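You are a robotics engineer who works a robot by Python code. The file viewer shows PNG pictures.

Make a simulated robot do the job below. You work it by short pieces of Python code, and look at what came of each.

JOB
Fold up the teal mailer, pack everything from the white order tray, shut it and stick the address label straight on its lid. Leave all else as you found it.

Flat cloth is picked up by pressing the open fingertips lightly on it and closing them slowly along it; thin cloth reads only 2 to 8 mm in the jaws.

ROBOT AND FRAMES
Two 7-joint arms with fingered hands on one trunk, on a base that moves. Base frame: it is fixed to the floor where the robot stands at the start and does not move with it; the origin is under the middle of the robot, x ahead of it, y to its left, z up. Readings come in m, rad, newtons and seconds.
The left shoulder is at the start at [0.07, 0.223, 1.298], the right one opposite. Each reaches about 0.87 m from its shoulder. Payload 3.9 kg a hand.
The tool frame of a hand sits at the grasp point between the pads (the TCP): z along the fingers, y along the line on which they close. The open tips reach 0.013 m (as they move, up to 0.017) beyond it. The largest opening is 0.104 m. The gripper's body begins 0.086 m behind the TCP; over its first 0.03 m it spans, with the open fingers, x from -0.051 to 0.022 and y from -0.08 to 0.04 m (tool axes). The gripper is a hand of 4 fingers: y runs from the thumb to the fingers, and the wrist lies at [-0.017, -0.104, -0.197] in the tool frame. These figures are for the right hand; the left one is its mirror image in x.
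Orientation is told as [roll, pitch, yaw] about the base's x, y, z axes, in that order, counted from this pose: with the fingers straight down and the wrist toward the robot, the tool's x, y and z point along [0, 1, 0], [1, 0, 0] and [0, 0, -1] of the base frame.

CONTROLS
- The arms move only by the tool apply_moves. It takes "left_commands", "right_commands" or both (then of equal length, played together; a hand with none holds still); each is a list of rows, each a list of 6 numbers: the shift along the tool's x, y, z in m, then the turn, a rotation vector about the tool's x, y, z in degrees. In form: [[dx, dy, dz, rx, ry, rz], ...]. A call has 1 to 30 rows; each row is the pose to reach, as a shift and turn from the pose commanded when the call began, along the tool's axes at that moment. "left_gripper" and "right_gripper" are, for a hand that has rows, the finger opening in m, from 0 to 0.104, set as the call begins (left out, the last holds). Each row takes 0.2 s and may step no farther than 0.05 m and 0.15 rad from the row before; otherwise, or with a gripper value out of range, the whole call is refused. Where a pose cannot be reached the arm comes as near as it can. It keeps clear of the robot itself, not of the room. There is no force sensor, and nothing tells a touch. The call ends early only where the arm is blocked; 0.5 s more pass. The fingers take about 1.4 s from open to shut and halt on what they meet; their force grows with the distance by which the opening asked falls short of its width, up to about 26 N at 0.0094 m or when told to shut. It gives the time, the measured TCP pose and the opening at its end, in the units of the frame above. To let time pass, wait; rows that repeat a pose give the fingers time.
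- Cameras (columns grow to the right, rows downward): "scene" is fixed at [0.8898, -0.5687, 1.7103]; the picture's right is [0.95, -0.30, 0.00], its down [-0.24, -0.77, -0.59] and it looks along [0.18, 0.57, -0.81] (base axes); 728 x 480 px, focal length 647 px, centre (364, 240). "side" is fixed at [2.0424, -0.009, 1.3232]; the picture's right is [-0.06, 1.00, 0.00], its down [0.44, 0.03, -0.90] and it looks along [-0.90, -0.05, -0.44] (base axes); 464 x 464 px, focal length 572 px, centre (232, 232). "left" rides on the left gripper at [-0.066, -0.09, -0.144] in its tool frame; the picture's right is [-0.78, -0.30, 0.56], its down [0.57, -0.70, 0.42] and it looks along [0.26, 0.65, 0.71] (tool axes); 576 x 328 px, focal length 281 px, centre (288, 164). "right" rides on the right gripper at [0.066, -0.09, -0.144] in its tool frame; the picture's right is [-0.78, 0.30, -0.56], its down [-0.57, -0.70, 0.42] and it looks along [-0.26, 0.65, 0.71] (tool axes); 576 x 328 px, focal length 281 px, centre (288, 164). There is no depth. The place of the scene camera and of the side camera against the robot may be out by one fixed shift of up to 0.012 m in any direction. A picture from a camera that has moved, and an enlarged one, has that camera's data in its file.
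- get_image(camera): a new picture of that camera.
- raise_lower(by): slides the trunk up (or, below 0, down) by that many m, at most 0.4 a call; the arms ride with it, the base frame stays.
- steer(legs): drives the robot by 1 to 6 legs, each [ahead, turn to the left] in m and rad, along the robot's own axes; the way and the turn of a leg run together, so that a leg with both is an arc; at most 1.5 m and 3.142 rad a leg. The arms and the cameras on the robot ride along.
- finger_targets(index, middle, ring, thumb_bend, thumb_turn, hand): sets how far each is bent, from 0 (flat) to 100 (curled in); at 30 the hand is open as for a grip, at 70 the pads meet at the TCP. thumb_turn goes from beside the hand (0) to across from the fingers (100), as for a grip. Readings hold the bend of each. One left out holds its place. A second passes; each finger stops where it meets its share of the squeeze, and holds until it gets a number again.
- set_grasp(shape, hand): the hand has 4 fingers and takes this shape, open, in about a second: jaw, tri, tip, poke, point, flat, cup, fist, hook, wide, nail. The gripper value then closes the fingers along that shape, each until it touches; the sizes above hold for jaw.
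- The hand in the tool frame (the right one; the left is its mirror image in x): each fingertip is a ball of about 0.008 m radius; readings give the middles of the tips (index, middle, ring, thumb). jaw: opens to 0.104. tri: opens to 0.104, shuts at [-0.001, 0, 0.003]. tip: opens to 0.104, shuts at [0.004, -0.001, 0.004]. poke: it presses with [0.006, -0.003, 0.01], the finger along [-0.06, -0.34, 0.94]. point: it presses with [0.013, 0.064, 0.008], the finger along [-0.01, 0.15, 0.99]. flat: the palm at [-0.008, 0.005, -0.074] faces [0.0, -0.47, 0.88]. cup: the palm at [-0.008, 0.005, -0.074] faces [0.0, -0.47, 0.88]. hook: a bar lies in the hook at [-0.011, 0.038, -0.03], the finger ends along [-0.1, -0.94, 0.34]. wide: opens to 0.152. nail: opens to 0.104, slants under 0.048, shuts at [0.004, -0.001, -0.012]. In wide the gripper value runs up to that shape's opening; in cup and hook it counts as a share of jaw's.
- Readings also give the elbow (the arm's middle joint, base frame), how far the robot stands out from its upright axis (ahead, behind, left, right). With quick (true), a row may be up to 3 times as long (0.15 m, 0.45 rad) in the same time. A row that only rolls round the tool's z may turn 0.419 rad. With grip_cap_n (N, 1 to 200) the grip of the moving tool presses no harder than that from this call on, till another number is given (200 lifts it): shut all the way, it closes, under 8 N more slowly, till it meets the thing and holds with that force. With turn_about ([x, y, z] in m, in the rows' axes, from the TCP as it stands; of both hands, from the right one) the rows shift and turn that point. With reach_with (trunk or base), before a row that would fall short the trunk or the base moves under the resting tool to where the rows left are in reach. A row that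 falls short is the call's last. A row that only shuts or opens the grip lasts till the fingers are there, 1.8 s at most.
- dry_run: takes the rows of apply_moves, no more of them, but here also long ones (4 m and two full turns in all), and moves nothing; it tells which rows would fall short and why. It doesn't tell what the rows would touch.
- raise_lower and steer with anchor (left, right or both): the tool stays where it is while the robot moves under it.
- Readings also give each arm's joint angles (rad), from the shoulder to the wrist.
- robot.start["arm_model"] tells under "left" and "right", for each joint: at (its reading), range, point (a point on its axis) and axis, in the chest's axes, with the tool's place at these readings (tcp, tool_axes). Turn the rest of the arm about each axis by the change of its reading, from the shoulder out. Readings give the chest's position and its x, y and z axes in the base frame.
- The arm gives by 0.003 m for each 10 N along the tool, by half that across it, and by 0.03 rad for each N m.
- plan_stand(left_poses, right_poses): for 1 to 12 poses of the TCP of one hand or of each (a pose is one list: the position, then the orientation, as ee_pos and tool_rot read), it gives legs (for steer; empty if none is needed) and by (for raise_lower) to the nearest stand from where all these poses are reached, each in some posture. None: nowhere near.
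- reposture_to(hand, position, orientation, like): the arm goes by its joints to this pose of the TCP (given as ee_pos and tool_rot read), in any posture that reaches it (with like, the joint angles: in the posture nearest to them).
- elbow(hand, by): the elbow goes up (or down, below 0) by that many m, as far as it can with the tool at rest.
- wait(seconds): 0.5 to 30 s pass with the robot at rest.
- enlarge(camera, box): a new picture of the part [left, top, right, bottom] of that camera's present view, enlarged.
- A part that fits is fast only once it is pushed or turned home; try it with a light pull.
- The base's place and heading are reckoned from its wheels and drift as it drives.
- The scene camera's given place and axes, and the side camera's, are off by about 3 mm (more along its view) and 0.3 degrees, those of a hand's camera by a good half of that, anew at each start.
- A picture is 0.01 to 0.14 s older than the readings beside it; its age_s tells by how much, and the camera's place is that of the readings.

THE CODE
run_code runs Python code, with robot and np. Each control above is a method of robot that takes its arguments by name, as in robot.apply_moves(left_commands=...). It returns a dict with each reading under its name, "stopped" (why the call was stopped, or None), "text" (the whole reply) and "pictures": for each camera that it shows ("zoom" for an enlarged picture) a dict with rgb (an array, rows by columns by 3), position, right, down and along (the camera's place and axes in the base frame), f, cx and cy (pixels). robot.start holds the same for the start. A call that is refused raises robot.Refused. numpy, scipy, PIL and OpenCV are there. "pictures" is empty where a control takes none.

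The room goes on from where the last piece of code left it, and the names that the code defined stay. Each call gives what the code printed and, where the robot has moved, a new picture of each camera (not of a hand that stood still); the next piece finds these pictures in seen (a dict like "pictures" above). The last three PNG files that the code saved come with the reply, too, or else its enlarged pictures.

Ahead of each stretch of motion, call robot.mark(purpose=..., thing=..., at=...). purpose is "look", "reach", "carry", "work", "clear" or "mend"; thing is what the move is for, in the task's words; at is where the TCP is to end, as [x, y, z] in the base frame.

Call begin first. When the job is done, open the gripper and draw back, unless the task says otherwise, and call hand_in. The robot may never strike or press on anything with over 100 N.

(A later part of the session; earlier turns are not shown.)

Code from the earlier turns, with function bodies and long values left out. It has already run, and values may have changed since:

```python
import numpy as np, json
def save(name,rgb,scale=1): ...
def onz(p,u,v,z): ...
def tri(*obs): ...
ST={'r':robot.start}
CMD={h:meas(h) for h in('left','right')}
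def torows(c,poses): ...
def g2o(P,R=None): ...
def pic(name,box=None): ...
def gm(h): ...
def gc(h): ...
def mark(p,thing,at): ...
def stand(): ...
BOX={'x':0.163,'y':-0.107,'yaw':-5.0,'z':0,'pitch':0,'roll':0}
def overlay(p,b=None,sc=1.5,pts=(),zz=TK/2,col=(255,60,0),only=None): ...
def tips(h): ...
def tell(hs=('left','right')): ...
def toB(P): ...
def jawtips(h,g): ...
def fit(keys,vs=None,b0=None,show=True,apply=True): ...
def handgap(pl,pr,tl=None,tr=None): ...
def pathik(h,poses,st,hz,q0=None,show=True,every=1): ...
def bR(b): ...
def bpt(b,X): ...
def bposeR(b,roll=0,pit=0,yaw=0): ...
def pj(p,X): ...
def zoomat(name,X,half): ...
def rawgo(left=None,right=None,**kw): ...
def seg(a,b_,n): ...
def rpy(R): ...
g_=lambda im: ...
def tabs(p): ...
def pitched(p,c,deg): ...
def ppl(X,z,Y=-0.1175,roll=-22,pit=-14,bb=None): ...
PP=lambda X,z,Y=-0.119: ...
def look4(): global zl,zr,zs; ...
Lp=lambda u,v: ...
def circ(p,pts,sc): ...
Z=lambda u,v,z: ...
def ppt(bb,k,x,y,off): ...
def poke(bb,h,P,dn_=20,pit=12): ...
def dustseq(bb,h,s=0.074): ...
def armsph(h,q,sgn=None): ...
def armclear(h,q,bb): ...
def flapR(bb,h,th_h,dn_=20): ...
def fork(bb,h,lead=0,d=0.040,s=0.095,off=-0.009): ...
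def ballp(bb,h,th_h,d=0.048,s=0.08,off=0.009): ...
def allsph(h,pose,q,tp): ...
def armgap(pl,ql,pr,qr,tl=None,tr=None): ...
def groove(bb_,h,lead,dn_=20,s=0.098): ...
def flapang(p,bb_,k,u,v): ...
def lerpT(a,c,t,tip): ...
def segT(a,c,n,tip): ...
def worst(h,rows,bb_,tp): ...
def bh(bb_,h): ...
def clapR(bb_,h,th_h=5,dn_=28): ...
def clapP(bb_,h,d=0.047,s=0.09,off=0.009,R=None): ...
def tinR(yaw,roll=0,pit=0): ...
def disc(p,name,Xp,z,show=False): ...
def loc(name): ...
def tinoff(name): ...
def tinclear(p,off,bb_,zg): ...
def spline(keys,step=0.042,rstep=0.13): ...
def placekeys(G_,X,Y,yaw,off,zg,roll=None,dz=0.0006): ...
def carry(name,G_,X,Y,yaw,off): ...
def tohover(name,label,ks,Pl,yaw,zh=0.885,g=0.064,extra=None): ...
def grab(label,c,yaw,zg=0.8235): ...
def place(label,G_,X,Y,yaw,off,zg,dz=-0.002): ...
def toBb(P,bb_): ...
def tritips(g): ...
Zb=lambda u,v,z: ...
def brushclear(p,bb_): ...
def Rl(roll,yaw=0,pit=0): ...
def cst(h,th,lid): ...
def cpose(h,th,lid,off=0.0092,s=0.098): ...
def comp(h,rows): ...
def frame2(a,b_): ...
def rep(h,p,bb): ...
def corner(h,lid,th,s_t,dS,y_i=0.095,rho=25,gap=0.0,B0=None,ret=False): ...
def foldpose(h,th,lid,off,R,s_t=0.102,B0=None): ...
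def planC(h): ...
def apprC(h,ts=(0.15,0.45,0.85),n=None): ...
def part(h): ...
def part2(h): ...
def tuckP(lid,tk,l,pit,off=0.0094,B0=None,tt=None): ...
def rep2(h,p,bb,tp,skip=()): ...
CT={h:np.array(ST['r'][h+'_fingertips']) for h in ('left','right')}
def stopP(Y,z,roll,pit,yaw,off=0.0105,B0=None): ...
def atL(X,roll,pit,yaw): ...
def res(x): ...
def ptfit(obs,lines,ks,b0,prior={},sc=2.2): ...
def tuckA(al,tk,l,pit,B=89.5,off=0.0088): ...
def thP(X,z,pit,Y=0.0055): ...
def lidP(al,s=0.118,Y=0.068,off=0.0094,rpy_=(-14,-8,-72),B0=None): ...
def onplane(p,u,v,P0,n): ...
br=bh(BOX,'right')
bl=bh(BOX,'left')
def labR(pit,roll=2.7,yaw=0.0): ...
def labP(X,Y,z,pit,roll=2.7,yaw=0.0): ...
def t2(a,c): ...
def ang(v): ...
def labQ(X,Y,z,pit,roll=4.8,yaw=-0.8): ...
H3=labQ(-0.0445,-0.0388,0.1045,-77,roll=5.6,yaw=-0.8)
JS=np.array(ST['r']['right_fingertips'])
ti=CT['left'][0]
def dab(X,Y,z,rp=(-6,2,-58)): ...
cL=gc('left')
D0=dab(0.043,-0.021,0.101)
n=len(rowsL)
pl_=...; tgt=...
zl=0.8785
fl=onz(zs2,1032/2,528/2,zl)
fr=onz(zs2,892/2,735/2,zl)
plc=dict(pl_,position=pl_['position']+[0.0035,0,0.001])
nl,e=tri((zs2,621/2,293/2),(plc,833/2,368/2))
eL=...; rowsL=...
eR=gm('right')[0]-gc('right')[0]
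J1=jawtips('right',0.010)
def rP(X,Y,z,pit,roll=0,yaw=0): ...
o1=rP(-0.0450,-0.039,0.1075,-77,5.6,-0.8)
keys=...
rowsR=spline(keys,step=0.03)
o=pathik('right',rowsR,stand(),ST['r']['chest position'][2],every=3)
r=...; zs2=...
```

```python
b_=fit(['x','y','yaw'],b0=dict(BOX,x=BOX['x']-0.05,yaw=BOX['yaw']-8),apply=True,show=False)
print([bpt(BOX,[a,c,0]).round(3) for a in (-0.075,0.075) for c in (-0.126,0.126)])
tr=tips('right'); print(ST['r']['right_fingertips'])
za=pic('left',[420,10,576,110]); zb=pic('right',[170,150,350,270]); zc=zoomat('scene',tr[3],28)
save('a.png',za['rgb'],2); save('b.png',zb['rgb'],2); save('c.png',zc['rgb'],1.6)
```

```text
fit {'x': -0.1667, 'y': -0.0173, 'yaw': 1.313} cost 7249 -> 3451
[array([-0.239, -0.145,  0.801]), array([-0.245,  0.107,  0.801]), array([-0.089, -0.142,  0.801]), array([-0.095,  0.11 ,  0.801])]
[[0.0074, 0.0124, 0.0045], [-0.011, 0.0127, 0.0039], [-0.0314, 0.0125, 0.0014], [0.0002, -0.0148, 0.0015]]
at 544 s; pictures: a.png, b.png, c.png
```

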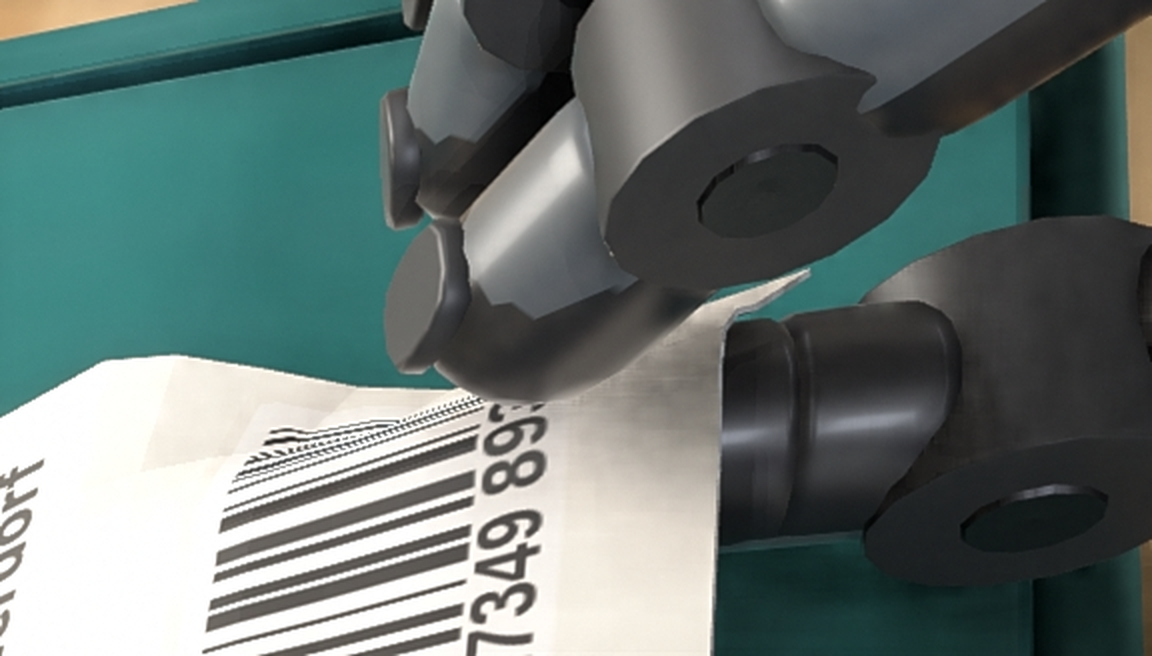

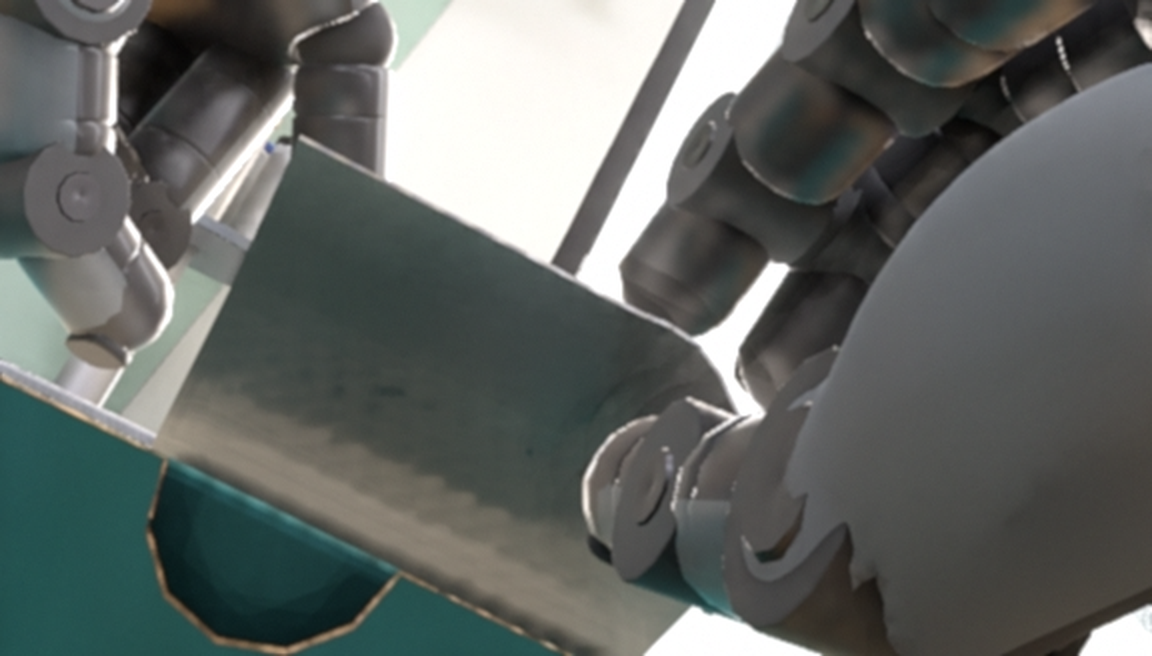

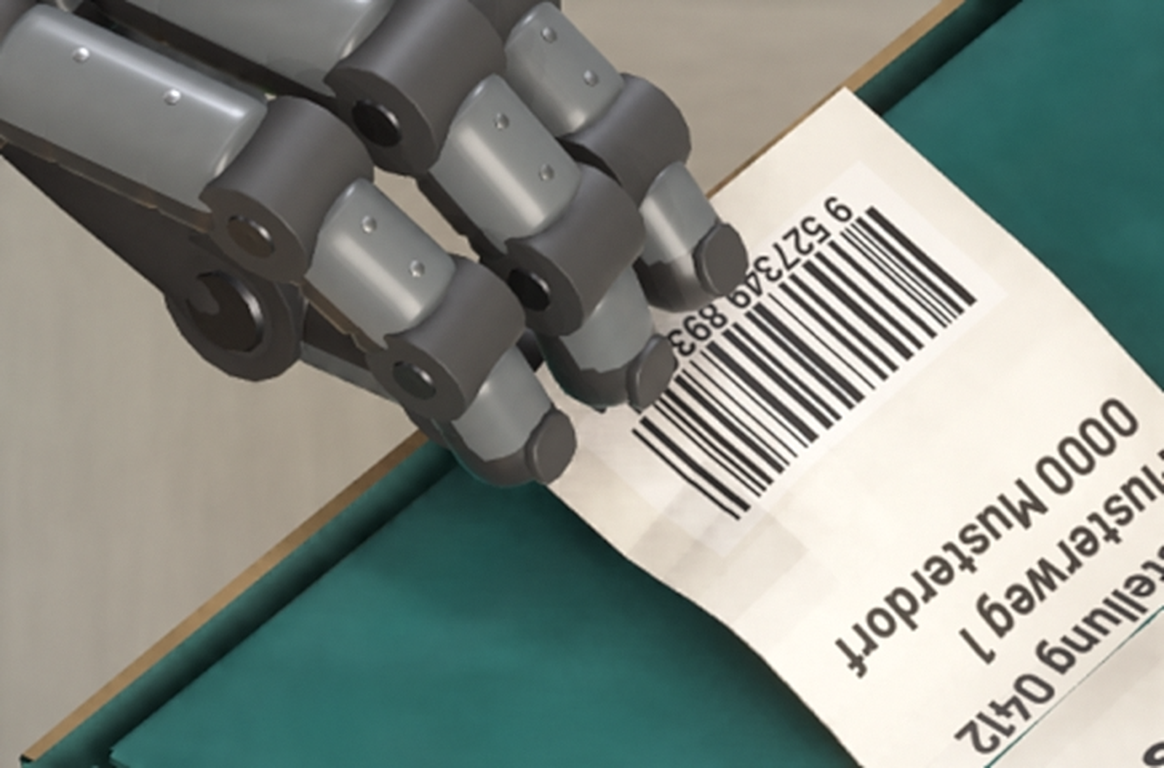

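```python
Pm,Rm_=gm('right')
X,e=tri((za,730/2,312/2),(zb,700/2,345/2)); print('kink',(Rm_.T@(X-Pm)).round(4),e)
pl_=pic('left'); pr_=pic('right')
X,e=tri((pl_,1015/2,317/2),(zb,300/2,137/2)); print('nl',(Rm_.T@(X-Pm)).round(4),e)
zcc=dict(zc,position=zc['position']+[-0.0035,0,-0.001])
X,e=tri((za,810/2,270/2),(zcc,535/1.6,372/1.6)); print('nr',(Rm_.T@(X-Pm)).round(4),e)
zs2=zoomat('scene',bpt(BOX,[0,0,0.06]),72); zd2=zoomat('side',bpt(BOX,[0,-0.04,0.08]),60)
save('a.png',overlay(zs2,BOX,2,only=['lid','B','F','oL','oR'])); save('b.png',overlay(pl_,bh(BOX,'left'),2,only=['lid','B','F','oL','oR'])); save('c.png',overlay(zd2,BOX,2,only=['lid','B','F','oL','oR']))
```

```text
kink [ 0.0047  0.0009 -0.005 ] 0.0003831744335597504
nl [ 0.0547 -0.0008  0.0034] 0.0005807759739007826
nr [-0.0061 -0.0084 -0.0079] 0.0014818915886915646
at 544 s; pictures: a.png, b.png, c.png
```

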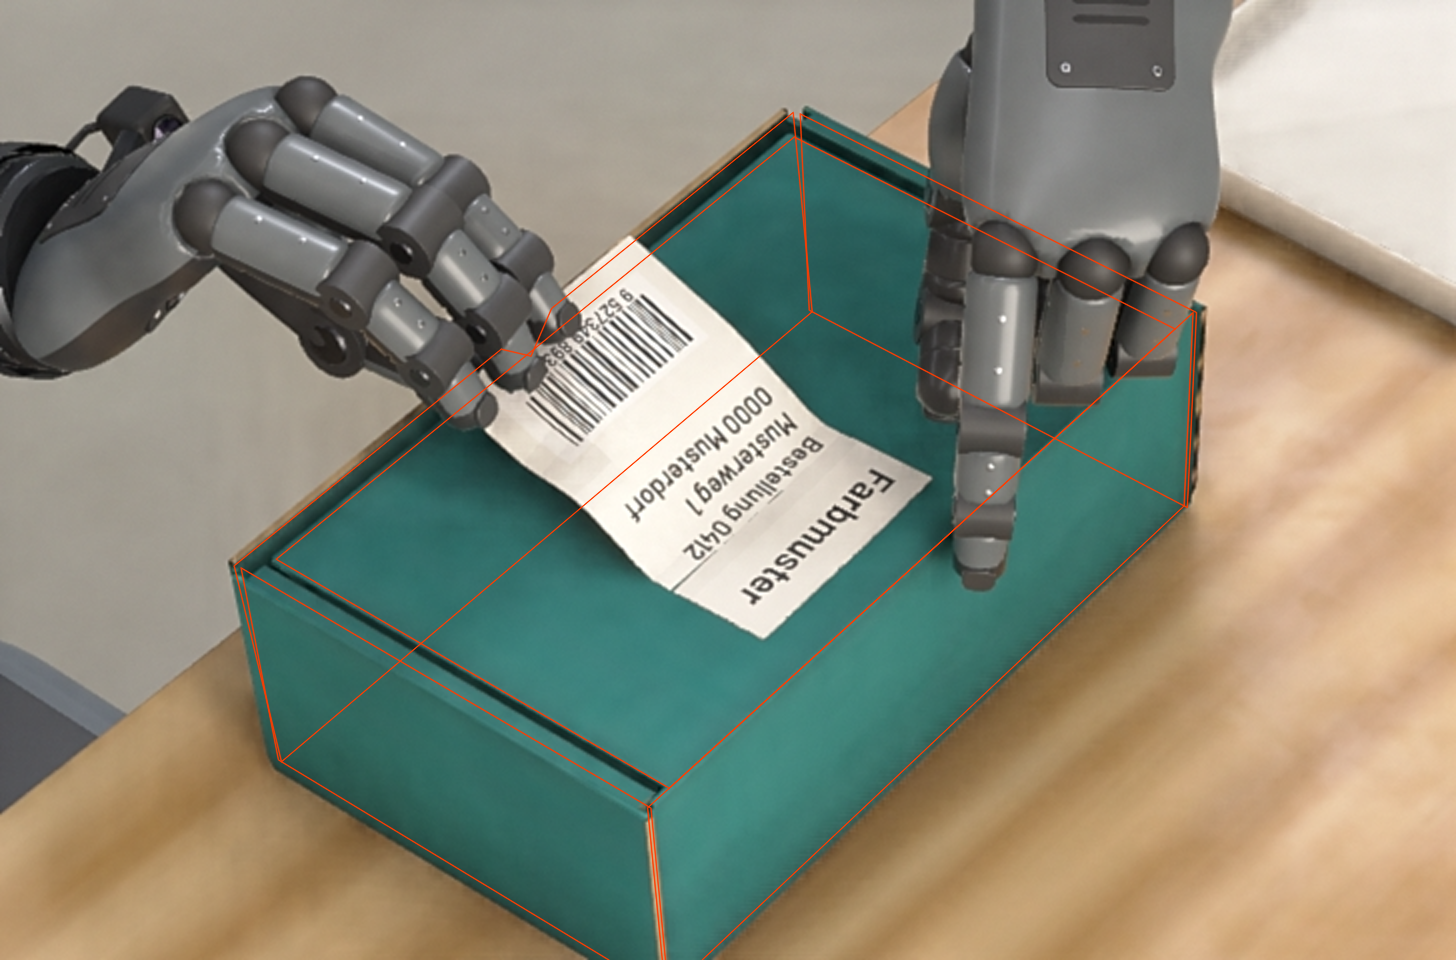

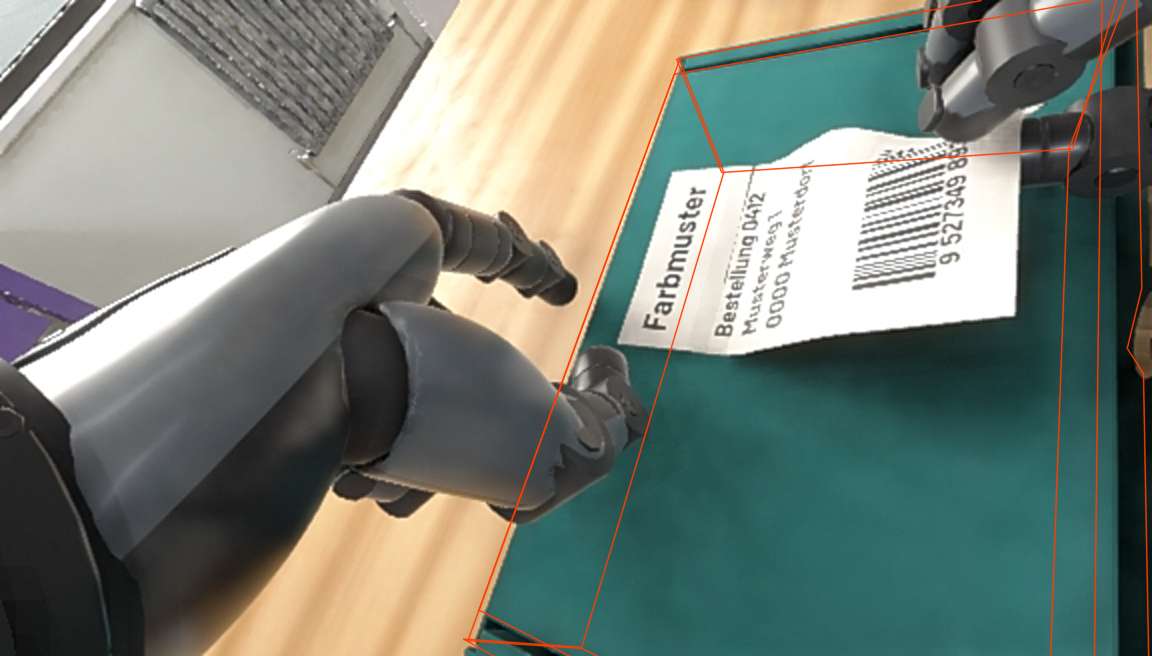

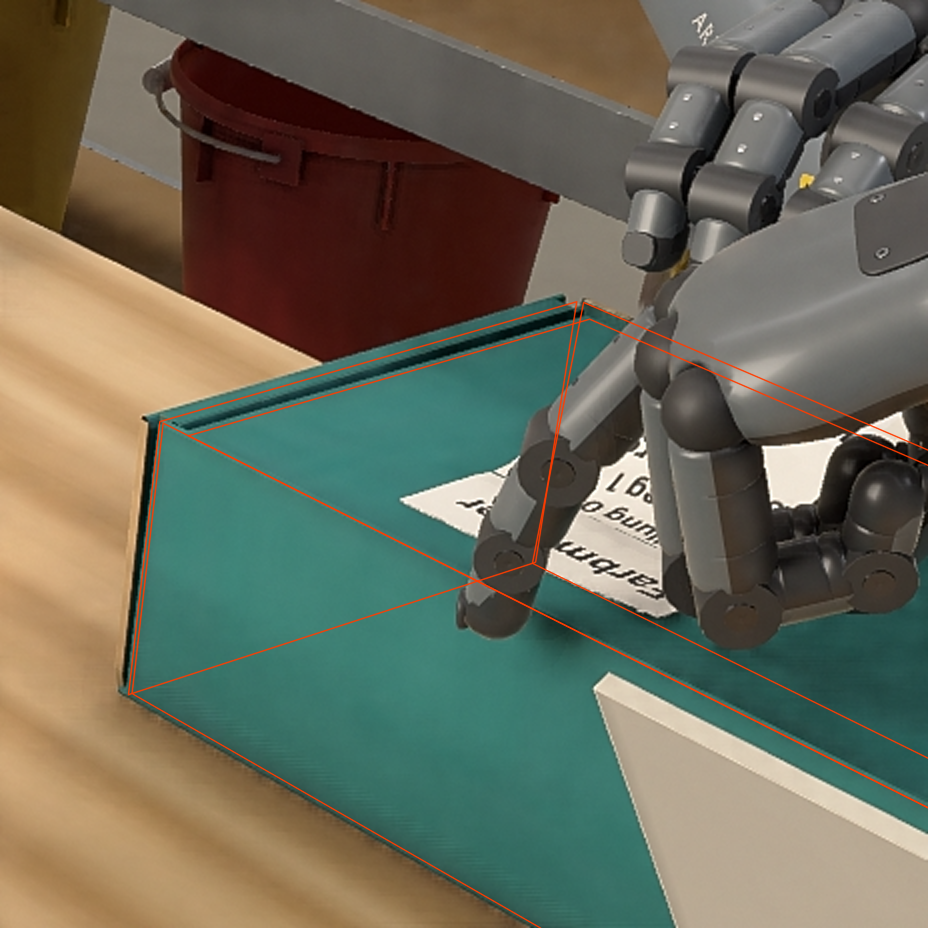

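```python
obs=[(pl_,'B',0.148,-0.122,0.0014,(681,58)),(pl_,'B',0.148,0.122,0.0014,(466,650))]
BOX.update(yaw=1.0)
sc_pts=[('lid',0.289,-0.113,(272,566)),('lid',0.289,0.113,(797,138)),('F',-0.148,-0.122,(232,562)),('F',-0.148,0.122,(787,110)),('B',0.148,0.122,(1200,306)),('B',0.148,-0.122,(650,804))]
BS=ptfit([(zs2,k,a,c,0.0007,uv) for k,a,c,uv in sc_pts],[],['x','y','yaw','lid','F'],BOX,{'F':(87,2),'lid':(90.5,4)},sc=2)
BOX.update(x=BS['x'],y=BS['y'],yaw=BS['yaw']); br=bh(BOX,'right'); bl=bh(BOX,'left')
for nm,uv in (('fl',(932,479)),('fr',(765,639)),('creaseR',(668,590)),('creaseL',(828,428))): print(nm,toB(onz(zs2,uv[0]/2,uv[1]/2,0.8785)).round(4))
print('nl',toBb(Pm+Rm_@np.array([0.0547,-0.0008,0.0034]),br).round(4),'nr',toBb(Pm+Rm_@np.array([-0.0061,-0.0084,-0.0079]),br).round(4))
print('thumb',toBb(tips('right')[3],br).round(4),'left idx',toBb(tips('left')[0],bl).round(4),'hand rel',np.degrees(rpy(bR(br).T@Rm_)).round(1), (bR(br).T@Rm_).round(3))
```

```text
{'x': -0.1671, 'y': -0.0166, 'yaw': 1.4314, 'lid': 91.0501, 'F': 86.5151}
[ 5. -4. -4.  2. -1. -0.  3. -2. -4.  4.  1.  2. -1.  2.]
fl [0.056  0.02   0.0775]
fr [ 0.0584 -0.0566  0.0775]
creaseR [ 0.0255 -0.0581  0.0775]
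creaseL [0.0199 0.0186 0.0775]
nl [-0.0506  0.0163  0.111 ] nr [-0.0533 -0.0455  0.1035]
thumb [-0.0477 -0.0375  0.0948] left idx [0.0884 0.0005 0.0809] hand rel [ 11.6 -71.   -1.2] [[-0.169  0.326  0.93 ]
 [ 0.984 -0.007  0.181]
 [ 0.065  0.945 -0.319]]
at 544 s; pictures: none, as the robot has not moved
```

```python
FT=np.array(ST['r']['right_fingertips']); TTm=FT[3]; eR=gm('right')[0]-gc('right')[0]
def thQ(X,Y,z,pit,roll=5.6,yaw=1.0):
    R=labR(pit,roll,yaw); return (bpt(br,[X,Y,z])-R@TTm-eR,R)
T1=thQ(-0.0462,-0.0385,0.0895,-60)
eL=np.array([0.0015,0.0005,0.001]); rp=(-14,4,-78)
cL=gc('left')
keysL=[cL,dab(0.086,0.0,0.108,(-8,2,-54)),dab(0.04,-0.015,0.125,(-12,3,-68)),dab(0.002,-0.025,0.112,rp)]
rowsL=spline(keysL,step=0.028); n=len(rowsL)
rowsR=[lerpT(gc('right'),T1,t,TTm) for t in np.minimum(np.arange(1,n+1)/4,1)]
prs=[dab(0.001,-0.025,z,rp) for z in (0.100,0.092,0.086,0.082,0.0795)]
print(n,worst('left',rowsL,bl,CT['left']),worst('right',[T1],br,FT))
print([handgap(a,c,CT['left'],FT)[0] for a,c in zip(rowsL+prs,rowsR+[T1]*5)],toBb(prs[-1][0]+prs[-1][1]@CT['left'][3],bl).round(3))
r=robot.dry_run(left_commands=torows(CMD['left'],[g2o(*w) for w in rowsL+prs]),right_commands=torows(CMD['right'],[g2o(*w) for w in rowsR+[T1]*5])); print(r['text'][:60])
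if 'every row' in r['text']:
    mark('mend','address label (clings to the thumb)',prs[-1][0])
    r=rawgo(left=rowsL,right=rowsR)
    tell(); print(toBb(tips('right')[3],br).round(4),toBb(tips('left')[0],bl).round(4))
    zs2=zoomat('scene',bpt(BOX,[0,-0.02,0.08]),55); save('a.png',zs2['rgb'],2); save('c.png',pic('left')['rgb'],2)
```

```text
5 [(0.022, 'lid'), (0.03, 'lid'), (0.037, 'lid'), (0.035, 'lid'), (0.025, 'lid')] [(0.001, 'lid')]
[0.095, 0.088, 0.067, 0.042, 0.016, 0.017, 0.018, 0.019, 0.02, 0.02] [-0.014  0.025  0.095]
every row is in reach
left fingertips at the last pose, as n
left P [-0.1693  0.0211  0.9142] rpy [-14.    3.7 -76.8] err mm [ 2.3 -0.   1.1] gap 0.0407 bend [30.0, 100.0, 100.0, 81.0, 88.0] q [ 1.74  0.92 -2.24  1.57 -0.19  0.64  1.84] elb [-0.34  0.32  1.3 ]
right P [-0.2094 -0.0579  0.9028] rpy [ 10.8 -59.4  -6.9] err mm [ 0.2 -0.2  0.8] gap 0.012 bend [66.0, 66.0, 66.0, 65.0, 100.0] q [ 0.1   0.58 -1.13  1.82 -1.49 -1.15  1.99] elb [-0.57 -0.39  0.96]
t 545.7 chest z 1.2137
[-0.0454 -0.0405  0.0889] [ 0.0028 -0.0256  0.1128]
at 546 s; pictures: scene, right, left, side, a.png, c.png
```

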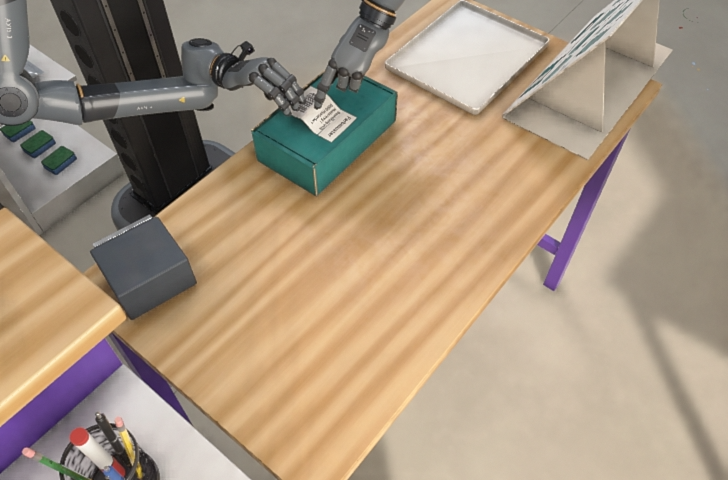

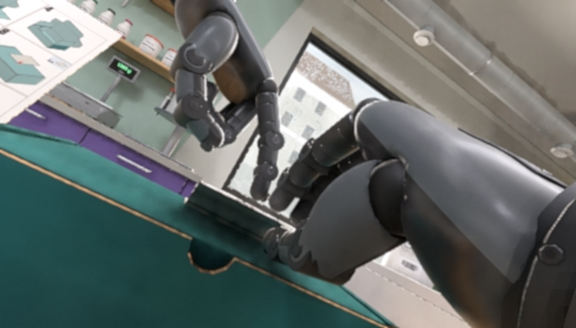

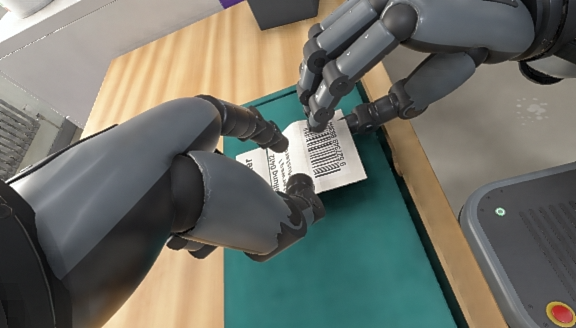

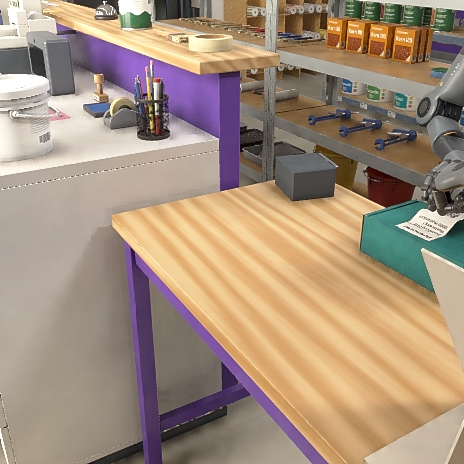

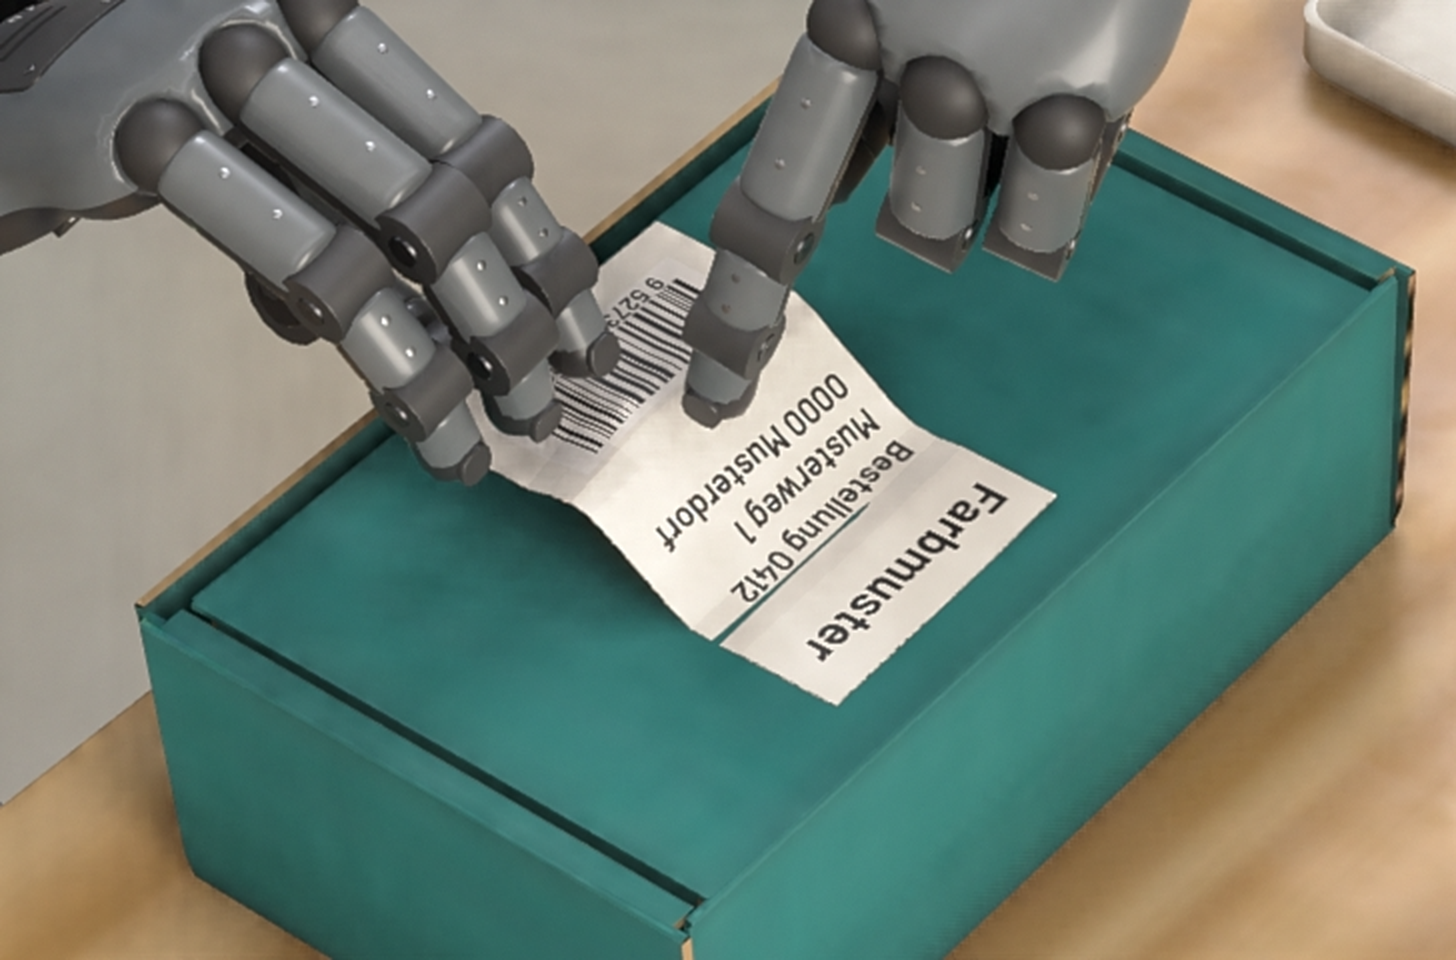

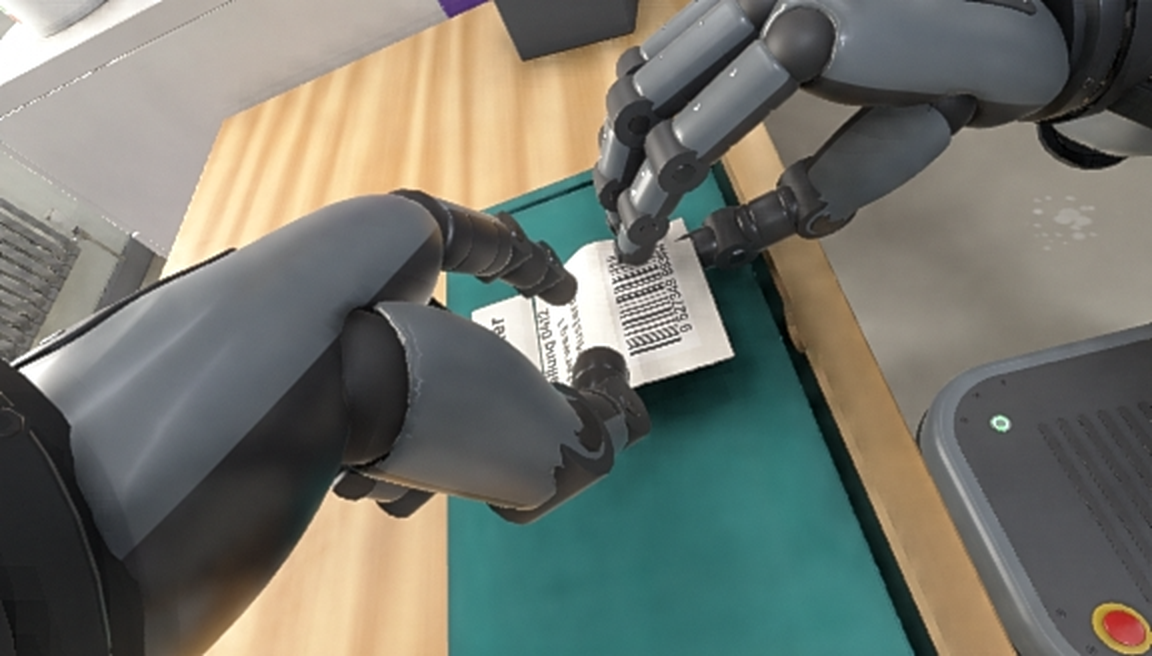

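```python
eL=gm('left')[0]-gc('left')[0]
prs=[dab(0.001,-0.022,z,rp) for z in (0.101,0.093,0.087,0.082,0.079)]
mark('work','address label (press on)',prs[-1][0])
r=rawgo(left=prs)
tell(); print(toBb(tips('right')[3],br).round(4),toBb(tips('left')[0],bl).round(4))
zs2=zoomat('scene',bpt(BOX,[0,-0.02,0.08]),55); save('a.png',zs2['rgb'],2); save('c.png',pic('left',[200,60,420,220])['rgb'],2); save('b.png',pic('right',[150,160,350,290])['rgb'],2)
```

```text
left P [-0.172   0.0253  0.884 ] rpy [-14.2   2.9 -76.9] err mm [1.5 0.8 4. ] gap 0.0411 bend [29.0, 100.0, 100.0, 81.0, 88.0] q [ 1.65  0.9  -2.22  1.54 -0.18  0.61  1.78] elb [-0.34  0.32  1.28]
right P [-0.2077 -0.0574  0.9013] rpy [ 10.7 -59.5  -6.7] err mm [ 1.8  0.3 -0.7] gap 0.0119 bend [66.0, 66.0, 66.0, 65.0, 100.0] q [ 0.1   0.58 -1.13  1.81 -1.49 -1.15  1.99] elb [-0.57 -0.39  0.96]
t 547.2 chest z 1.2145
[-0.0443 -0.0391  0.0847] [ 0.0004 -0.0225  0.0834]
at 547 s; pictures: scene, left, side, a.png, c.png, b.png
```

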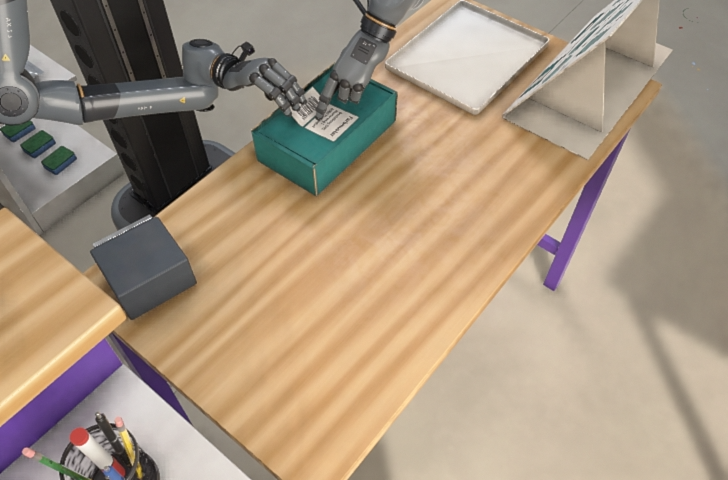

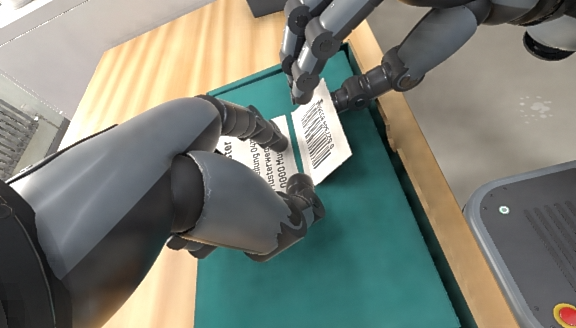

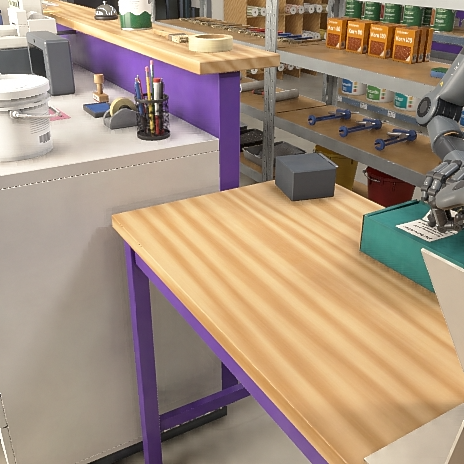

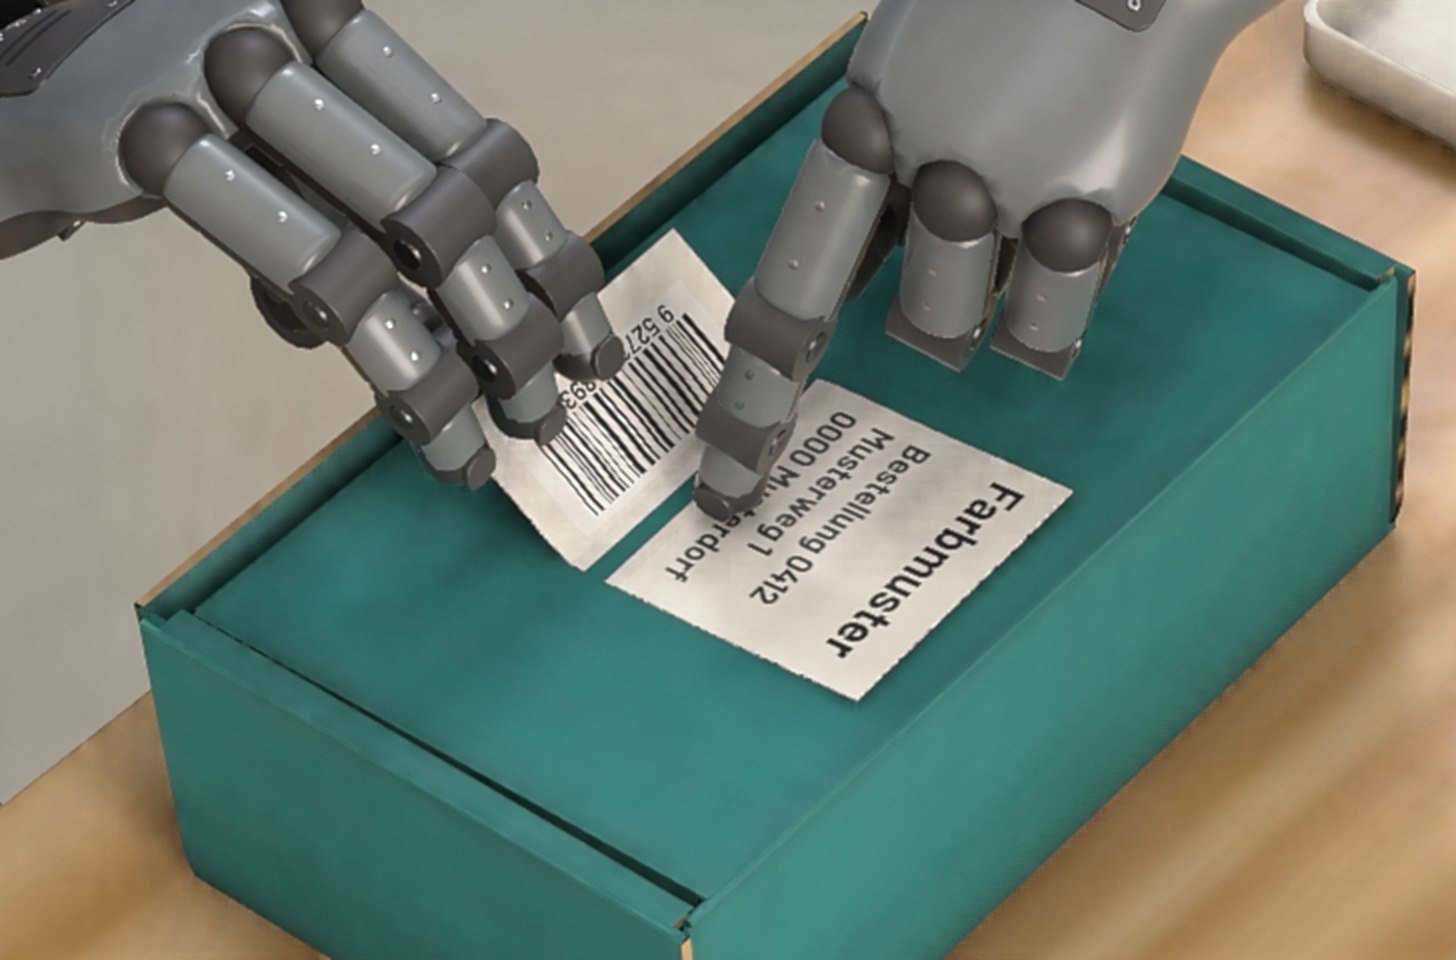

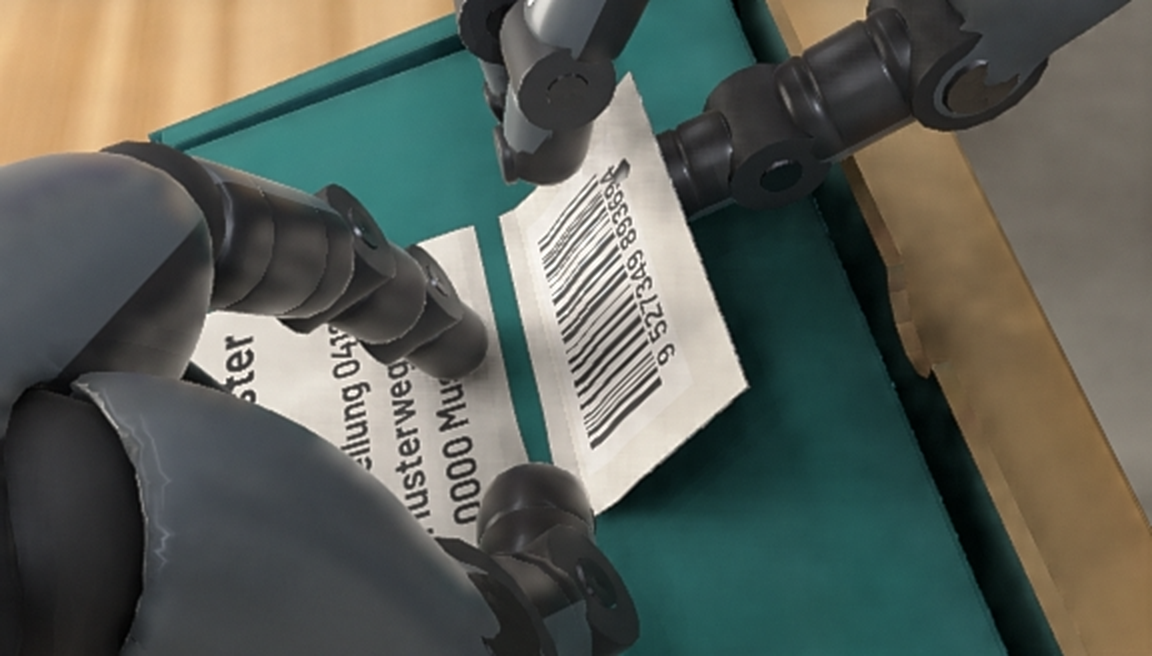

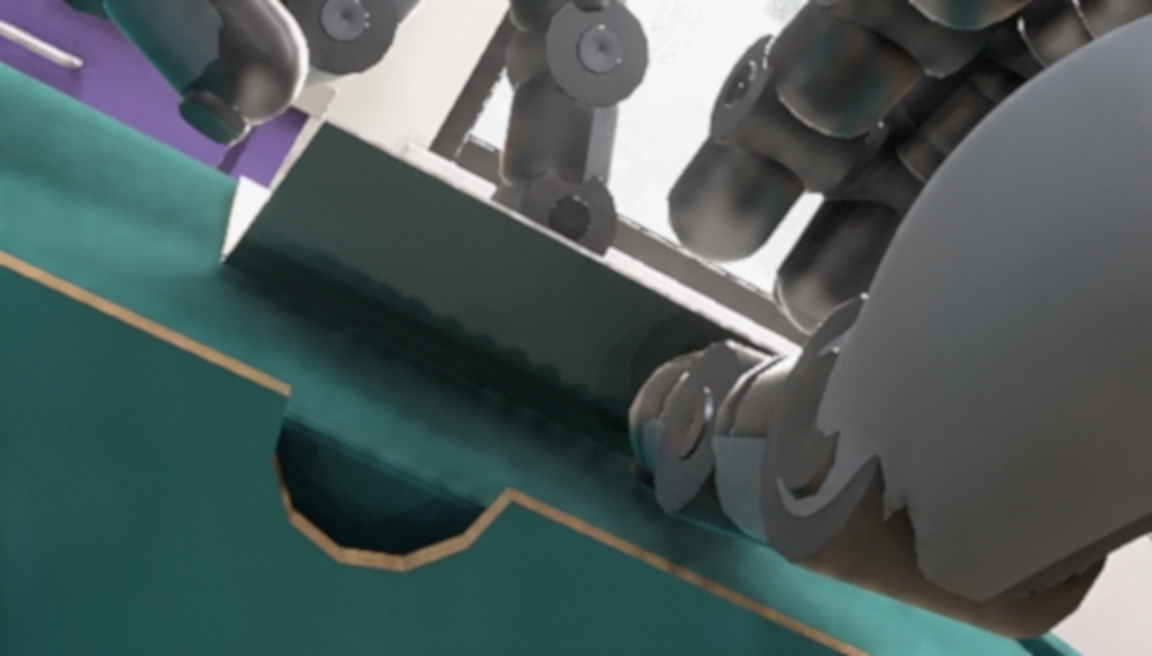

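```python
cL=gc('left'); c0=gc('right'); dX=bR(br)@np.array([1.,0,0])
L_=[(cL[0]+[0,0,-0.003],cL[1])]*5
R_=[c0,(c0[0]-0.003*dX+[0,0,0.001],c0[1]),(c0[0]-0.006*dX+[0,0,0.002],c0[1]),(c0[0]-0.009*dX+[0,0,0.003],c0[1]),(c0[0]-0.012*dX+[0,0,0.004],c0[1])]
mark('mend','address label (clings to the thumb)',R_[-1][0])
r=rawgo(left=L_,right=R_)
tell(); print(toBb(tips('right')[3],br).round(4),toBb(tips('left')[0],bl).round(4),ST['r']['right_fingertips'][3])
zs2=pic('scene',[int(v) for v in (pj(pic('scene'),bpt(BOX,[0,-0.02,0.08]))[0].tolist()*2+np.array([-55,-55,55,55]))]) if False else zoomat('scene',bpt(BOX,[0,-0.02,0.08]),55)
save('a.png',zs2['rgb'],2); save('c.png',pic('left',[200,60,420,220])['rgb'],2); save('b.png',pic('right',[150,160,350,290])['rgb'],2)
```

```text
left P [-0.1713  0.0242  0.8823] rpy [-14.2   2.5 -77.2] err mm [ 2.2 -0.4  5.3] gap 0.0431 bend [28.0, 100.0, 100.0, 81.0, 88.0] q [ 1.64  0.9  -2.21  1.54 -0.18  0.62  1.77] elb [-0.34  0.32  1.28]
right P [-0.2189 -0.0589  0.906 ] rpy [ 10.7 -59.5  -6.8] err mm [ 2.7 -0.9 -0. ] gap 0.0088 bend [66.0, 66.0, 66.0, 67.0, 100.0] q [ 0.08  0.59 -1.14  1.84 -1.5  -1.17  1.98] elb [-0.57 -0.4   0.96]
t 548.6 chest z 1.2145
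[-0.0536 -0.0402  0.0913] [ 0.0009 -0.0251  0.0824] [-0.0003, -0.0138, 0.0036]
at 549 s; pictures: scene, right, side, a.png, c.png, b.png
```

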